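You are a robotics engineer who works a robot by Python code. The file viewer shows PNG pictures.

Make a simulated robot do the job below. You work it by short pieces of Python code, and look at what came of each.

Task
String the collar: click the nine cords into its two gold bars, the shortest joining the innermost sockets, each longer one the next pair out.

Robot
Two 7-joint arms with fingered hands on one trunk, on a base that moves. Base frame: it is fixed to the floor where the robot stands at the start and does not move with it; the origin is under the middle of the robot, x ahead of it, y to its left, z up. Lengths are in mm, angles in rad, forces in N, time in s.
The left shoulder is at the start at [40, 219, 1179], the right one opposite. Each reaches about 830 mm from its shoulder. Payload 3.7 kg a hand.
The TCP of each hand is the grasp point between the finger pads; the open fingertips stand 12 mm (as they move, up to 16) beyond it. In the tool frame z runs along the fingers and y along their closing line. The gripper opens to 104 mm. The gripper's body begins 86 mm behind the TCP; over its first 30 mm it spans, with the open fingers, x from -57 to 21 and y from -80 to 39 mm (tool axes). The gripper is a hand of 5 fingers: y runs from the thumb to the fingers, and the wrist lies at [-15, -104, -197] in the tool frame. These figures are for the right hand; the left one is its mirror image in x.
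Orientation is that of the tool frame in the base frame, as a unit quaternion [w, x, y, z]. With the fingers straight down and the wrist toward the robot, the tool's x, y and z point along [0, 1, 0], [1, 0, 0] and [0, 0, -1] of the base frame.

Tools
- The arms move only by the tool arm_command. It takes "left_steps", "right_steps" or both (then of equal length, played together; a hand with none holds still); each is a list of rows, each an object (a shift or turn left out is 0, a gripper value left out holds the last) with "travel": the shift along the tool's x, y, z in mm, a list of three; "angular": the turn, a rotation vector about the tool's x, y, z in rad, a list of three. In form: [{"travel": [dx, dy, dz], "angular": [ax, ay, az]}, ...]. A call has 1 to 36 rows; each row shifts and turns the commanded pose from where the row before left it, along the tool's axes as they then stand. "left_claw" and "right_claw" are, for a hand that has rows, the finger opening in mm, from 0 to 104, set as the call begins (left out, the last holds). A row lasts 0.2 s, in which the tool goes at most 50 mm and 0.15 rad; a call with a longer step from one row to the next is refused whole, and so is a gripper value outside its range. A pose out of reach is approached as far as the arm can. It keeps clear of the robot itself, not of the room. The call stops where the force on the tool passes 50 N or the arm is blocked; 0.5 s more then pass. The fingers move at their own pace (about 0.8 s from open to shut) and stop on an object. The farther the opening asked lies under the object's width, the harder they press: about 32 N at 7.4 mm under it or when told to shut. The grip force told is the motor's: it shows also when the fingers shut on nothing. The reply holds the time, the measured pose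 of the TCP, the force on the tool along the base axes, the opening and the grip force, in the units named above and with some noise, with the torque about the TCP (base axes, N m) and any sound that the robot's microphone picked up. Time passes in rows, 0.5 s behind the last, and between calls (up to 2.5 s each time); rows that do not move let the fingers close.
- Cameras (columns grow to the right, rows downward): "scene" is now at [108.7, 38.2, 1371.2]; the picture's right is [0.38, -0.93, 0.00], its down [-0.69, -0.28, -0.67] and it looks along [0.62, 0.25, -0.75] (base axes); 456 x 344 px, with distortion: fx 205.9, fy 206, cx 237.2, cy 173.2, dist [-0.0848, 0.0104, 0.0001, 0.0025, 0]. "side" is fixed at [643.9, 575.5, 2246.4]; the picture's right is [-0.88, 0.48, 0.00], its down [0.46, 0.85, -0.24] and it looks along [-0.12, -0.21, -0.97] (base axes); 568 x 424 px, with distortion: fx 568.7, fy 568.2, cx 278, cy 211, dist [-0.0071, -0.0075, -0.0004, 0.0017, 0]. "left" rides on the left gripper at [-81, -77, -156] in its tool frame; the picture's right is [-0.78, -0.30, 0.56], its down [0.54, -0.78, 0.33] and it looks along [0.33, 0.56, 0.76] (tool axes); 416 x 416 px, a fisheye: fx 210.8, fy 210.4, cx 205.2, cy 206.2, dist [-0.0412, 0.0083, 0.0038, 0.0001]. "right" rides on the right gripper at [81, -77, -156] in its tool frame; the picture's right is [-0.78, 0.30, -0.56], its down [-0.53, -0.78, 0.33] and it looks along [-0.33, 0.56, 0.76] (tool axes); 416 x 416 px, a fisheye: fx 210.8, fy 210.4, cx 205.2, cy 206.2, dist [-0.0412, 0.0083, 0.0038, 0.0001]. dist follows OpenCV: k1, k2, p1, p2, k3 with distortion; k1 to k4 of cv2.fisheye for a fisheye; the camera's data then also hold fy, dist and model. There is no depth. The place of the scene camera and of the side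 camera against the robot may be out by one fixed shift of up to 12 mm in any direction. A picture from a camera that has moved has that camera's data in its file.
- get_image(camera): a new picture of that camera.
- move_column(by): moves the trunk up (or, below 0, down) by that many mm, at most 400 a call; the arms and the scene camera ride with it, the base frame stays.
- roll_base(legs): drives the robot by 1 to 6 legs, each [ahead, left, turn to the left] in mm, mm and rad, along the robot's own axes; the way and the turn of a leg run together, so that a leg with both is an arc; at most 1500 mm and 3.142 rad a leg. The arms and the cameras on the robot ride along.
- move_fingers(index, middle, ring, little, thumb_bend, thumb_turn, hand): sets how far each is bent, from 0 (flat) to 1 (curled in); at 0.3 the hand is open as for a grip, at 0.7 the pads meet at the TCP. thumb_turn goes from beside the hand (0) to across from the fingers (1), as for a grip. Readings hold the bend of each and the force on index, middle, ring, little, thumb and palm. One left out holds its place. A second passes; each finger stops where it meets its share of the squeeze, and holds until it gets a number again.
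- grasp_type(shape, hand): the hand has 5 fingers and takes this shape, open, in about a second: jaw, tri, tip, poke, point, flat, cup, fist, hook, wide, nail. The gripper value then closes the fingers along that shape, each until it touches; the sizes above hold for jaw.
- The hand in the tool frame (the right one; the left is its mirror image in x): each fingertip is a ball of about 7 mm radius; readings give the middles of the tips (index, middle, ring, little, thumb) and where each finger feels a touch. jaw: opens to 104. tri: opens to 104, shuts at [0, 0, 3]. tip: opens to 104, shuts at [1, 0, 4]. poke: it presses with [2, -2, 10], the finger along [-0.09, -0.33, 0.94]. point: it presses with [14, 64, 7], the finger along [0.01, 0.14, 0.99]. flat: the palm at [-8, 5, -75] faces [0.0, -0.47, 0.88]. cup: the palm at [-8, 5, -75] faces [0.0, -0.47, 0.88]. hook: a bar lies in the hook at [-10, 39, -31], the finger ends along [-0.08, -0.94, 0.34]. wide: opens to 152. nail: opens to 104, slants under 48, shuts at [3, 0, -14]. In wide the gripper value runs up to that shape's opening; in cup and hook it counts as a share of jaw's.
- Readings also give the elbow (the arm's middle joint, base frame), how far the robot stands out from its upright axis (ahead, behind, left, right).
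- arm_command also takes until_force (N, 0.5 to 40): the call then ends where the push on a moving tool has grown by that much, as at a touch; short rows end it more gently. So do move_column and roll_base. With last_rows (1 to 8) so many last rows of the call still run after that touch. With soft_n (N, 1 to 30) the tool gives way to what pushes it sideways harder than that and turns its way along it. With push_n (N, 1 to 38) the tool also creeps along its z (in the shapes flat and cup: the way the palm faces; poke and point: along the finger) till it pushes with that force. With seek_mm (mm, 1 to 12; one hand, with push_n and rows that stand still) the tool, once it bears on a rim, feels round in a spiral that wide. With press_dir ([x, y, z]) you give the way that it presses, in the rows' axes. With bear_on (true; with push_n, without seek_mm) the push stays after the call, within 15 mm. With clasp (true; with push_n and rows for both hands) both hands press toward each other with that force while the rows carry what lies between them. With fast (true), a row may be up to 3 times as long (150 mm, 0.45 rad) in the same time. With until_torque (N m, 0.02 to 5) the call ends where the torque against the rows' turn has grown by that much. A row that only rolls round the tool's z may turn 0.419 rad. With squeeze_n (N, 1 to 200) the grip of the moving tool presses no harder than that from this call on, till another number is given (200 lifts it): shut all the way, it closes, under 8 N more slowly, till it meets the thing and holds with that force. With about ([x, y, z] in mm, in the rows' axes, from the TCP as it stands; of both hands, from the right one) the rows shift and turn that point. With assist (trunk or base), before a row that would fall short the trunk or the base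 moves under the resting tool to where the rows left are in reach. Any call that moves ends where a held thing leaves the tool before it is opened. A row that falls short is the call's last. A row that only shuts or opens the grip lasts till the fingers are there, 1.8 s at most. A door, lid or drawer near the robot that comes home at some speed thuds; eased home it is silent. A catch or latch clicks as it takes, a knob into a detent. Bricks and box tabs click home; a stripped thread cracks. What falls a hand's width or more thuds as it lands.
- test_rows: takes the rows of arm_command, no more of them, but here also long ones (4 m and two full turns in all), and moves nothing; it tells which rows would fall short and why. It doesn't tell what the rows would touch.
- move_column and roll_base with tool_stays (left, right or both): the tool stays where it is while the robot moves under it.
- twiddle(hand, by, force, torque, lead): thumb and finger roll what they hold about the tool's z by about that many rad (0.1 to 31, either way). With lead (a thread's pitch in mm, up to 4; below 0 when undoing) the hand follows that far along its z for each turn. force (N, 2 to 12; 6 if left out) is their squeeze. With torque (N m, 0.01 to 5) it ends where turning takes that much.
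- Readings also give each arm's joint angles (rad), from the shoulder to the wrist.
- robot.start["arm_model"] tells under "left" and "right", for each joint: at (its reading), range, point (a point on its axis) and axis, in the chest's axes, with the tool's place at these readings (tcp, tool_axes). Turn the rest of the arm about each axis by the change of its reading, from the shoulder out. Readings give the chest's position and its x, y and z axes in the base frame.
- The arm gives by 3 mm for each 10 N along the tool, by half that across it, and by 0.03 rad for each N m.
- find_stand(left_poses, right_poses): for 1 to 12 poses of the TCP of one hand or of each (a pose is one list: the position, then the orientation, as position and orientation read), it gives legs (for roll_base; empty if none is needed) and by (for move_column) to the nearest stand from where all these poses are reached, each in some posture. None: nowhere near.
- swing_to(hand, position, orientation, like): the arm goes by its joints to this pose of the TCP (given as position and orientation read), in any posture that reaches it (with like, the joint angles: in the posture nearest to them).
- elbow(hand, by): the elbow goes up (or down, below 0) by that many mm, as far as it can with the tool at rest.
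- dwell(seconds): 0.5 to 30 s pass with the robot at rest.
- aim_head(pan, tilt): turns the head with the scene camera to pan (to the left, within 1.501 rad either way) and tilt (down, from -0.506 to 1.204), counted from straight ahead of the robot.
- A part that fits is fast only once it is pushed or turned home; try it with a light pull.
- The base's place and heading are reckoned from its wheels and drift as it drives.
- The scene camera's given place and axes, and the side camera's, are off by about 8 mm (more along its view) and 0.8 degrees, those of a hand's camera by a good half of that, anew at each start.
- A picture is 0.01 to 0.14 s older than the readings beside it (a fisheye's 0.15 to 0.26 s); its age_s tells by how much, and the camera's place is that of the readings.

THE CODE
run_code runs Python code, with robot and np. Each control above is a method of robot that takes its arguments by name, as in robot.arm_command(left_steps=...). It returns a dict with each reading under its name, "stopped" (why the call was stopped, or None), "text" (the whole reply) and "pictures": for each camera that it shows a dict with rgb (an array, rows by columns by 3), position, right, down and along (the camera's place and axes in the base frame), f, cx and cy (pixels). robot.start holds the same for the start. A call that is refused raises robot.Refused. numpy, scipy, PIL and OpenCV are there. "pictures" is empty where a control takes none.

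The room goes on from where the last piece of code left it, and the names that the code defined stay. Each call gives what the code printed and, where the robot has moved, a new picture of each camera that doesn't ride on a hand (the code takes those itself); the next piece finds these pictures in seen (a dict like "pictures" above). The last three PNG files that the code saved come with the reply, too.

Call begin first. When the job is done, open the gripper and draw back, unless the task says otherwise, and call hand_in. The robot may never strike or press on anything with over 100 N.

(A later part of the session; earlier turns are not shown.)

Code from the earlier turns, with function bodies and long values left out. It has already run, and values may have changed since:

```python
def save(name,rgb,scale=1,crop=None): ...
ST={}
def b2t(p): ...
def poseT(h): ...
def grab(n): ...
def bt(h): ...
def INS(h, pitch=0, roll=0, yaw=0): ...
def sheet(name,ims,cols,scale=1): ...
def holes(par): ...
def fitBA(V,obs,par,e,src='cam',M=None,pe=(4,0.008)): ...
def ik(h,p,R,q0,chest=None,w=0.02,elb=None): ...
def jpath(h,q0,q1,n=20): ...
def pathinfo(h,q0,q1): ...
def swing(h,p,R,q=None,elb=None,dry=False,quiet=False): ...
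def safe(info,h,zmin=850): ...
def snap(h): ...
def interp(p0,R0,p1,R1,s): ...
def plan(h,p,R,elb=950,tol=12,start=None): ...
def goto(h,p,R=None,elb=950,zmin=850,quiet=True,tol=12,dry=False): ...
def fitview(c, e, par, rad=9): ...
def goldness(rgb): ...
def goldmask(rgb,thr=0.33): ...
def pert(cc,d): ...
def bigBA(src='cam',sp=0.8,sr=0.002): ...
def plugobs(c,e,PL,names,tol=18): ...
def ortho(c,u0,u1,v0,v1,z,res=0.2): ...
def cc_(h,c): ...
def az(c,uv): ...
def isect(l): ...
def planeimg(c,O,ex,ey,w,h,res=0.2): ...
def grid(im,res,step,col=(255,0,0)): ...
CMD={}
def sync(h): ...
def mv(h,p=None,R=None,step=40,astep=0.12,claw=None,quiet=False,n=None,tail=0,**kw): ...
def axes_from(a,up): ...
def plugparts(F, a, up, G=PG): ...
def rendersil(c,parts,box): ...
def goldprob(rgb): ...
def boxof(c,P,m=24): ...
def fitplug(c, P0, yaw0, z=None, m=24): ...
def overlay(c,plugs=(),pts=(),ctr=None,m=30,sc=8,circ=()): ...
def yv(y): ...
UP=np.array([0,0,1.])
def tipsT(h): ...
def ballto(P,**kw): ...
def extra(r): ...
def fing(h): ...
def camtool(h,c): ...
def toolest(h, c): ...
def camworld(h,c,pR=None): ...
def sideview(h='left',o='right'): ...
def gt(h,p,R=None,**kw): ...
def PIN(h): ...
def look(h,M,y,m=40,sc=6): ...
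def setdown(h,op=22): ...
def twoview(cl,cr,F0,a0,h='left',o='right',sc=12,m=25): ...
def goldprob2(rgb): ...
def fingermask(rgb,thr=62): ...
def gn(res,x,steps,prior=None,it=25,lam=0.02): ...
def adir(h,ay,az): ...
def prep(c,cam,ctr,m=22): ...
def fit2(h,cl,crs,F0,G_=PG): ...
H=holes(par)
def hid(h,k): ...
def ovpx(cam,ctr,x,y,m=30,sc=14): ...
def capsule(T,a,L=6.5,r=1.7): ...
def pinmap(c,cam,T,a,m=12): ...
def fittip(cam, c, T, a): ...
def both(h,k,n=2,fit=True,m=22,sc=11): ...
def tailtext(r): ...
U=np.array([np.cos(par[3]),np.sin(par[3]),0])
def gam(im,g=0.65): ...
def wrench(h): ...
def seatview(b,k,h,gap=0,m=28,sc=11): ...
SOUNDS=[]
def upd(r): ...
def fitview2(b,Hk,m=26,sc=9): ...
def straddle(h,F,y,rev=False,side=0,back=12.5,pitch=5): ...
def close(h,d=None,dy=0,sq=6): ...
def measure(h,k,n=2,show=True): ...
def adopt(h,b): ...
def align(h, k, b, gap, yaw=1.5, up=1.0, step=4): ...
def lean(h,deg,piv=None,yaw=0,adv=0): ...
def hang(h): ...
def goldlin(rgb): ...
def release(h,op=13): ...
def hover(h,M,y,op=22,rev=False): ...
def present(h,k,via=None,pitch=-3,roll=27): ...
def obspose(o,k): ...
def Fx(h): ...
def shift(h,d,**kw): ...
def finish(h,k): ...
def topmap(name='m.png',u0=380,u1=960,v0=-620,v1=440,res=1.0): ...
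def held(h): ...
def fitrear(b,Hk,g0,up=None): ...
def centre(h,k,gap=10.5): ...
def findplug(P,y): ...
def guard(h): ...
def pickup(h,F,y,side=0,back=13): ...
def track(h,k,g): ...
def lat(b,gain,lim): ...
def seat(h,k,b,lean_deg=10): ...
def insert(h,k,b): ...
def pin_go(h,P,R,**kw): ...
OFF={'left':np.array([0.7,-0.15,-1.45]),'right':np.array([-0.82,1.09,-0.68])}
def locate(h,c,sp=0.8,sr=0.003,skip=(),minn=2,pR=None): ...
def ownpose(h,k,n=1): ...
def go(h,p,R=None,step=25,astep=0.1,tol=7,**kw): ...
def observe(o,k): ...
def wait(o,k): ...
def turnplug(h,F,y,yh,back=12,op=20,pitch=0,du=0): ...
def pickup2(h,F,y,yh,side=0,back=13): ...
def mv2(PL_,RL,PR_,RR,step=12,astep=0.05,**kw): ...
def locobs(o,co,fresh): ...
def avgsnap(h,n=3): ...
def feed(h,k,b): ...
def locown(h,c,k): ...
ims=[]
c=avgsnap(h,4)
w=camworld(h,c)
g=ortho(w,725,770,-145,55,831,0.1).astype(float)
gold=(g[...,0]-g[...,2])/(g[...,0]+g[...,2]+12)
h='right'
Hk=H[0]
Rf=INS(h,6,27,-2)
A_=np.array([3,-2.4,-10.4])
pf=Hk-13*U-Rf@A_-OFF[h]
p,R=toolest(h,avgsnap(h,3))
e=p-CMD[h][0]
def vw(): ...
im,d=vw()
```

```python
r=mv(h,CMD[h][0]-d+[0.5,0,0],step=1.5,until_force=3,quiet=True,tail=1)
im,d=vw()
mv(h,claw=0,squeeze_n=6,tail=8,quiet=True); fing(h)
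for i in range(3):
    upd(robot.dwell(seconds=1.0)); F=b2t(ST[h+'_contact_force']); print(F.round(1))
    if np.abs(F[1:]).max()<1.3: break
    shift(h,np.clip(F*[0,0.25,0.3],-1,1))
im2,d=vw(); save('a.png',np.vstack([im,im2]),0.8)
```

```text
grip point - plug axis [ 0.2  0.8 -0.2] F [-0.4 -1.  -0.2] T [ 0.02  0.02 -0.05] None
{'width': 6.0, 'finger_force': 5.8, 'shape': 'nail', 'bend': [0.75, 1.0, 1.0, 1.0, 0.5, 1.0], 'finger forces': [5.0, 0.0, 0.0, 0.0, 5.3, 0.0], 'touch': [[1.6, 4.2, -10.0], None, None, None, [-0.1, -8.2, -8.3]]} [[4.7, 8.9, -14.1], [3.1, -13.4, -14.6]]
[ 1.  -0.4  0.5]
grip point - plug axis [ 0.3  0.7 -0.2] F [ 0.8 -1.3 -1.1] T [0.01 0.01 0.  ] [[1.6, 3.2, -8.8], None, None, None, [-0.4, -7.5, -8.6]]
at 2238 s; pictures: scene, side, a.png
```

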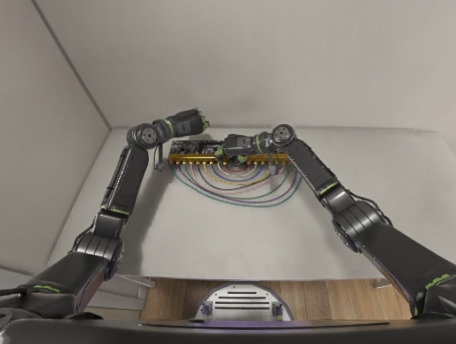

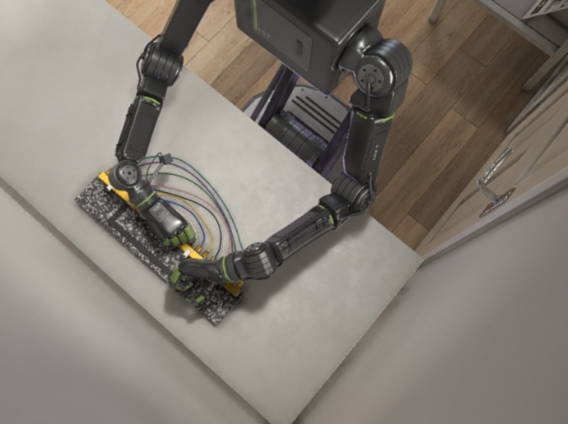

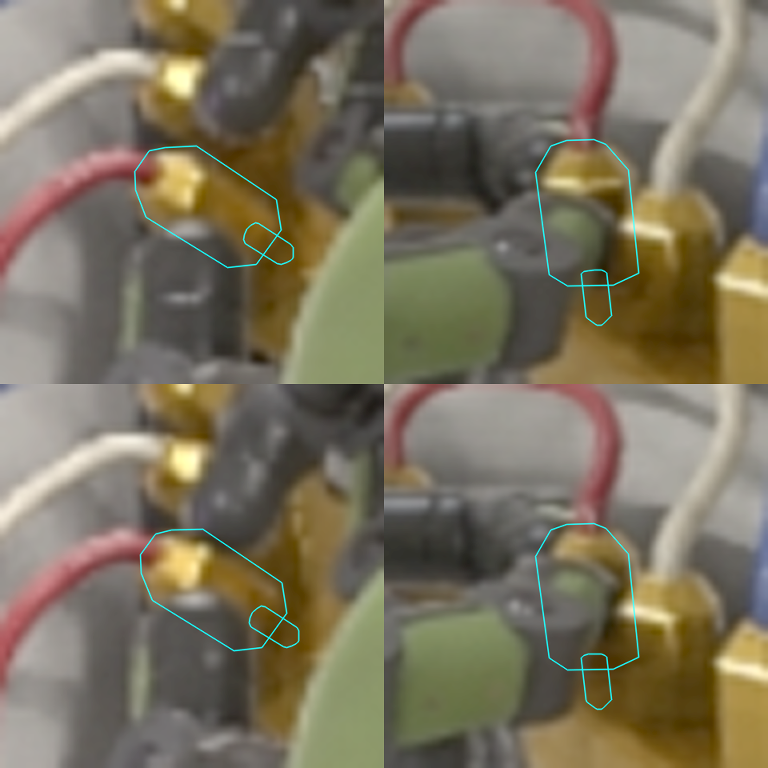

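```python
mv(h,claw=0,squeeze_n=27,tail=3,quiet=True); n0=len(SOUNDS); ims=[]
w2=camworld('left',avgsnap('left',2))
def ob():
    co=grab('left'); w=dict(w2); w['rgb']=co['rgb']; return gam(overlay(w,[],pts=[Hk-20.2*U],ctr=Hk-18*U,m=16,sc=7))
ims.append(ob())
for i in range(8):
    F=b2t(ST[h+'_contact_force']); shift(h,U*1.0+np.clip(F*[0,0.1,0.1],-0.4,0.4),tail=3); upd(robot.dwell(seconds=0.6)); print(i,(poseT(h)[0]).round(1),wrench(h)); ims.append(ob())
    if Fx(h)<-10: break
sheet('a.png',ims,5); print(SOUNDS[n0:])
```

```text
0 [750.3 -38.  823.4] F [-2.6  1.5  0.6] T [-0.01 -0.02 -0.01]
1 [750.6 -37.7 823.5] F [-4.6  0.7 -0.4] T [-0.01  0.02 -0.02] lever v -4 z -4
2 [749.9 -36.7 823.1] F [-6.8  1.4 -1.2] T [-0.01 -0.06 -0.05] lever v -7 z 9
3 [750.4 -34.9 823.2] F [-7.7 -0.1  0.3] T [-0.05 -0.01  0.01] lever v 1 z 2
4 [750.5 -34.9 823.2] F [-10.5   0.1   1.1] T [-0.01 -0.05  0.01] lever v 1 z 5
[]
at 2248 s; pictures: scene, side, a.png
```

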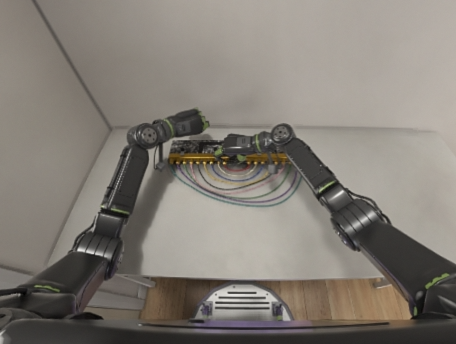

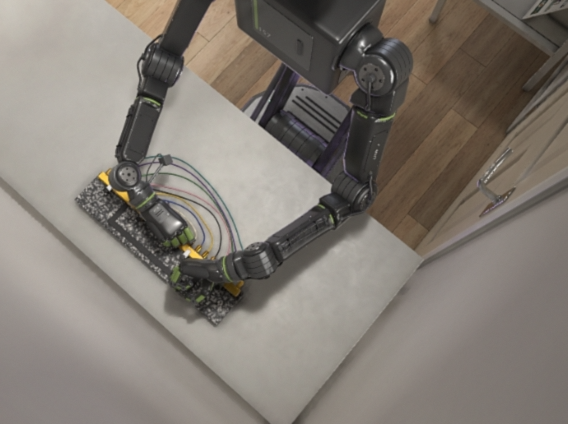

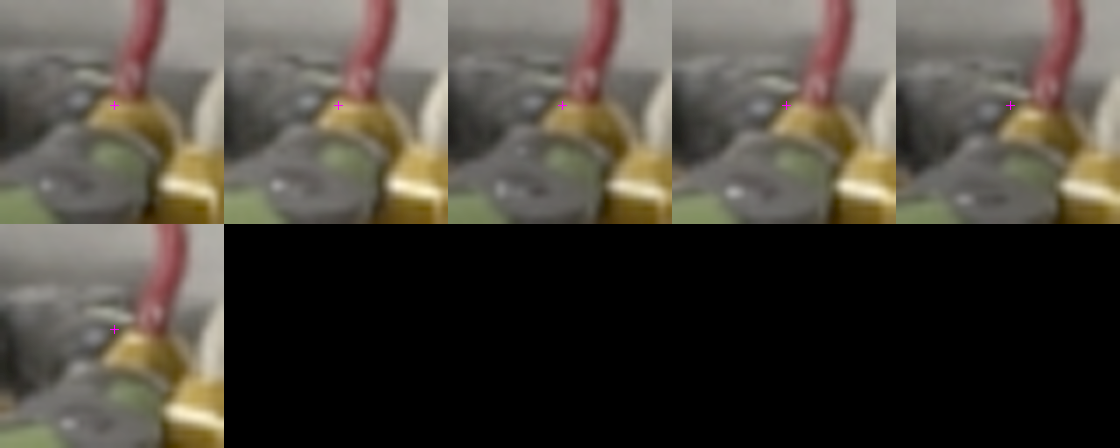

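```python
ims=[ob()]
for i in range(9):
    F=b2t(ST[h+'_contact_force']); shift(h,-U*0.9+np.clip(F*[0,0.1,0.1],-0.4,0.4),tail=3); upd(robot.dwell(seconds=0.6)); print(i,(poseT(h)[0]).round(1),wrench(h)); ims.append(ob())
    if Fx(h)>2.5: break
sheet('a.png',ims,5); print(SOUNDS[n0:])
```

```text
0 [750.5 -35.2 823.2] F [-8.5  0.8  0.2] T [ 0.03 -0.04 -0.04] lever v -5 z 5
1 [750.5 -35.2 823.4] F [-6.1  1.5  0.5] T [-0.01 -0.02 -0.02] lever v -3 z 3
2 [750.4 -35.3 823.5] F [-2.9  0.7  0.1] T [ 0.02  0.07 -0.01]
3 [750.8 -37.3 823.6] F [-3.2  1.7 -1.6] T [0.02 0.03 0.01] lever v 3 z -10
4 [750.7 -37.1 824.1] F [ 2.1 -1.7 -2.2] T [0.06 0.06 0.  ]
5 [750.6 -37.3 824.1] F [ 2.5 -0.2 -2.5] T [0.03 0.07 0.05]
6 [750.5 -37.4 824. ] F [ 4.9 -0.9 -2.2] T [0.02 0.11 0.08] lever v -16 z 22
[]
at 2259 s; pictures: scene, side, a.png
```

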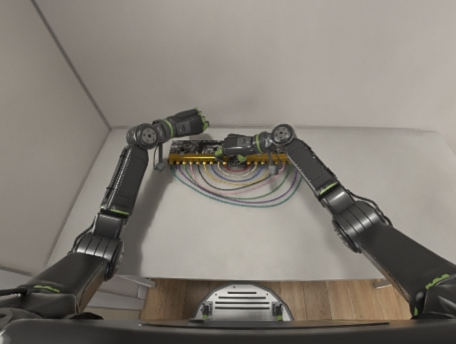

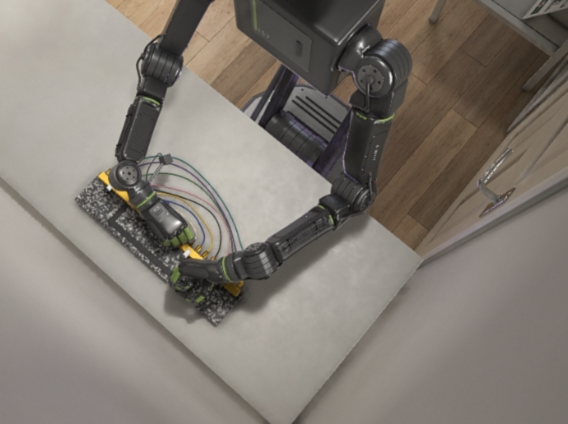

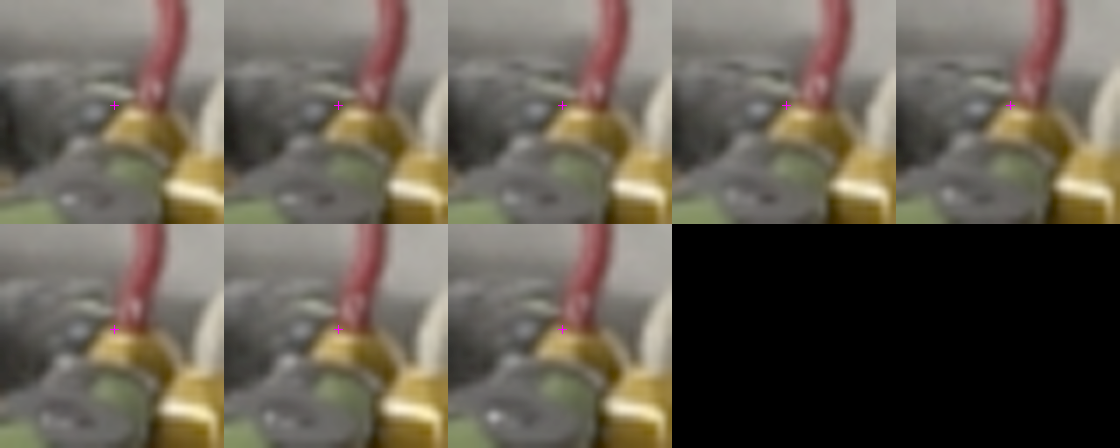

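```python
for i in range(7):
    F=b2t(ST[h+'_contact_force']); shift(h,U*1.0+np.clip(F*[0,0.1,0.1],-0.4,0.4),tail=3)
    if Fx(h)<-5: break
print(wrench(h)); shift(h,-U*1.2,tail=3); print(wrench(h))
release(h)
go('right',[770,-200,920],INS('right',15,5,-45),tol=12); go('right',[790,-340,925],INS('right',10,0,-70),tol=12)
go('left',[810,80,925],INS('left',35,0,35),tol=12); h='left'; go(h,[820,35,885],INS(h,0,0,90),tol=12)
c=avgsnap(h,4); w=camworld(h,c); save('a.png',gam(ortho(w,715,780,-145,55,831,0.17))); print(SOUNDS[n0:])
```

```text
F [-6.8 -1.3 -0.2] T [ 0.03  0.02 -0.07] lever v -10 z -3
F [-1.6 -1.6 -0.6] T [ 0.06  0.04 -0.04]
released F [ 0.1 -1.1  0.1] T [0. 0. 0.] 14.4 [None, None, None, None, [3.0, -8.0, -10.9]]
[]
at 2285 s; pictures: scene, side, a.png
```

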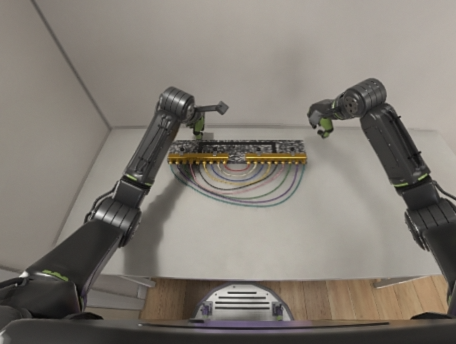

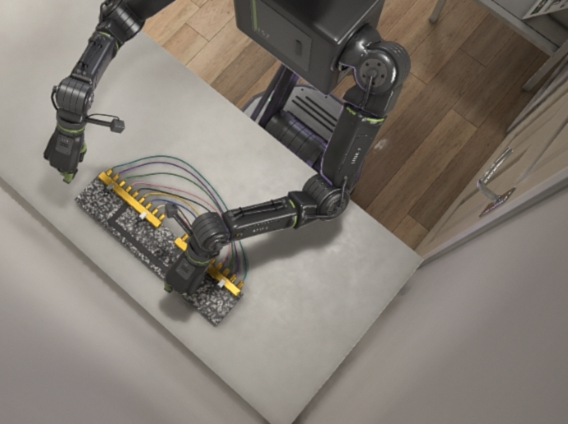

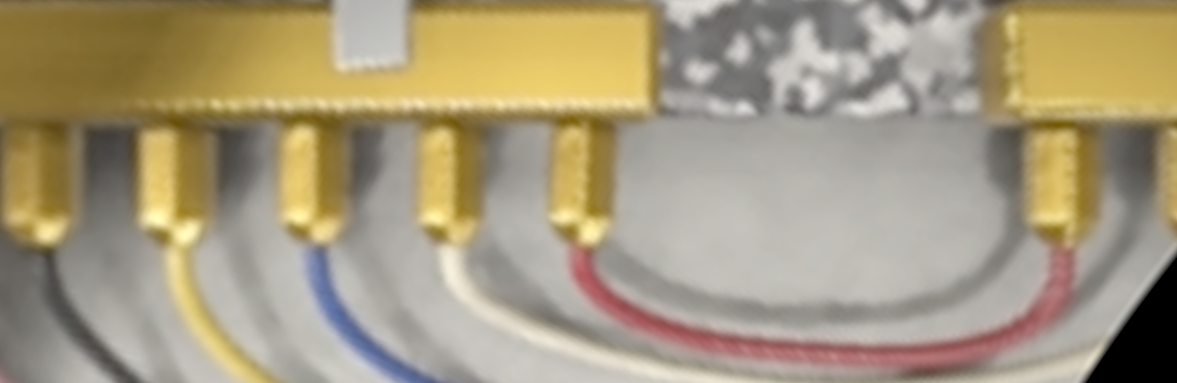

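```python
go('left',[760,130,950],INS('left',15,0,75),tol=12); go('left',[650,200,960],INS('left',20,0,70),tol=12)
go('right',[650,-430,960],INS('right',20,0,-70),tol=12)
mv('left',claw=80,tail=5,quiet=True); mv('right',claw=80,tail=5,quiet=True); upd(robot.dwell(seconds=2)); bt('left'); bt('right')
topmap('m.png',520,960,-420,260,0.6); print(SOUNDS[n0:])
```

```text
left p [649.  198.6 960.5] x [0.33 0.88 0.34] z [ 0.12  0.32 -0.94] F [ 0.  -0.2 -0.5] w 77.5 gf 0.0 elb [348. 299. 949.] j [ 0.35  0.64 -0.06  2.26  0.52 -1.76 -0.06] stop None
right p [ 650.8 -428.1  961.6] x [-0.32  0.88 -0.34] z [ 0.11 -0.32 -0.94] F [ 0.2 -0.2  0.3] w 82.7 gf 0.1 elb [ 334. -591. 1030.] j [ 0.41  1.   -0.28  2.24  0.72 -1.52  0.21] stop None
[]
at 2300 s; pictures: scene, side, m.png
```

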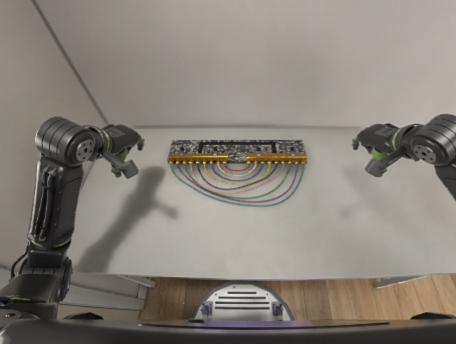

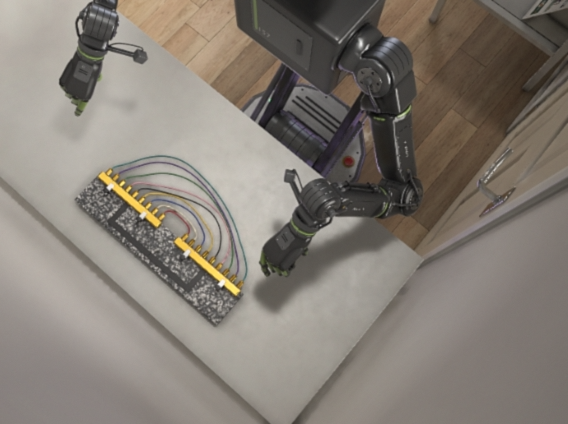

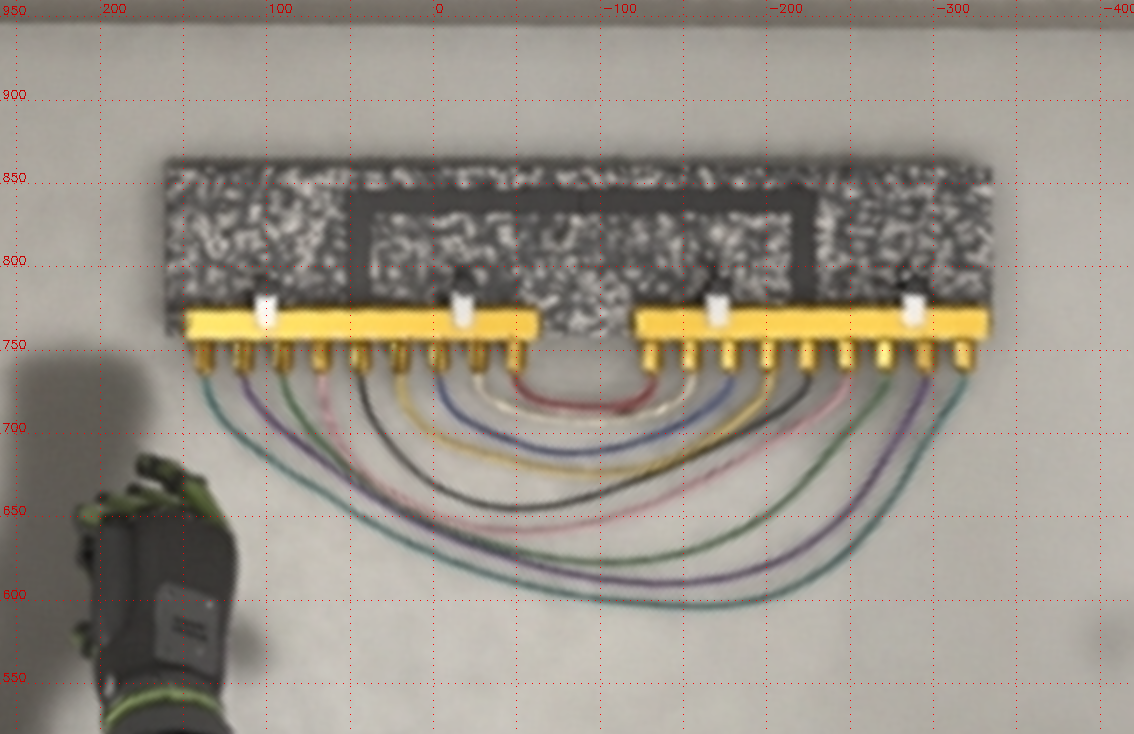

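Request:
hand_in()

```text
Handed in.
```

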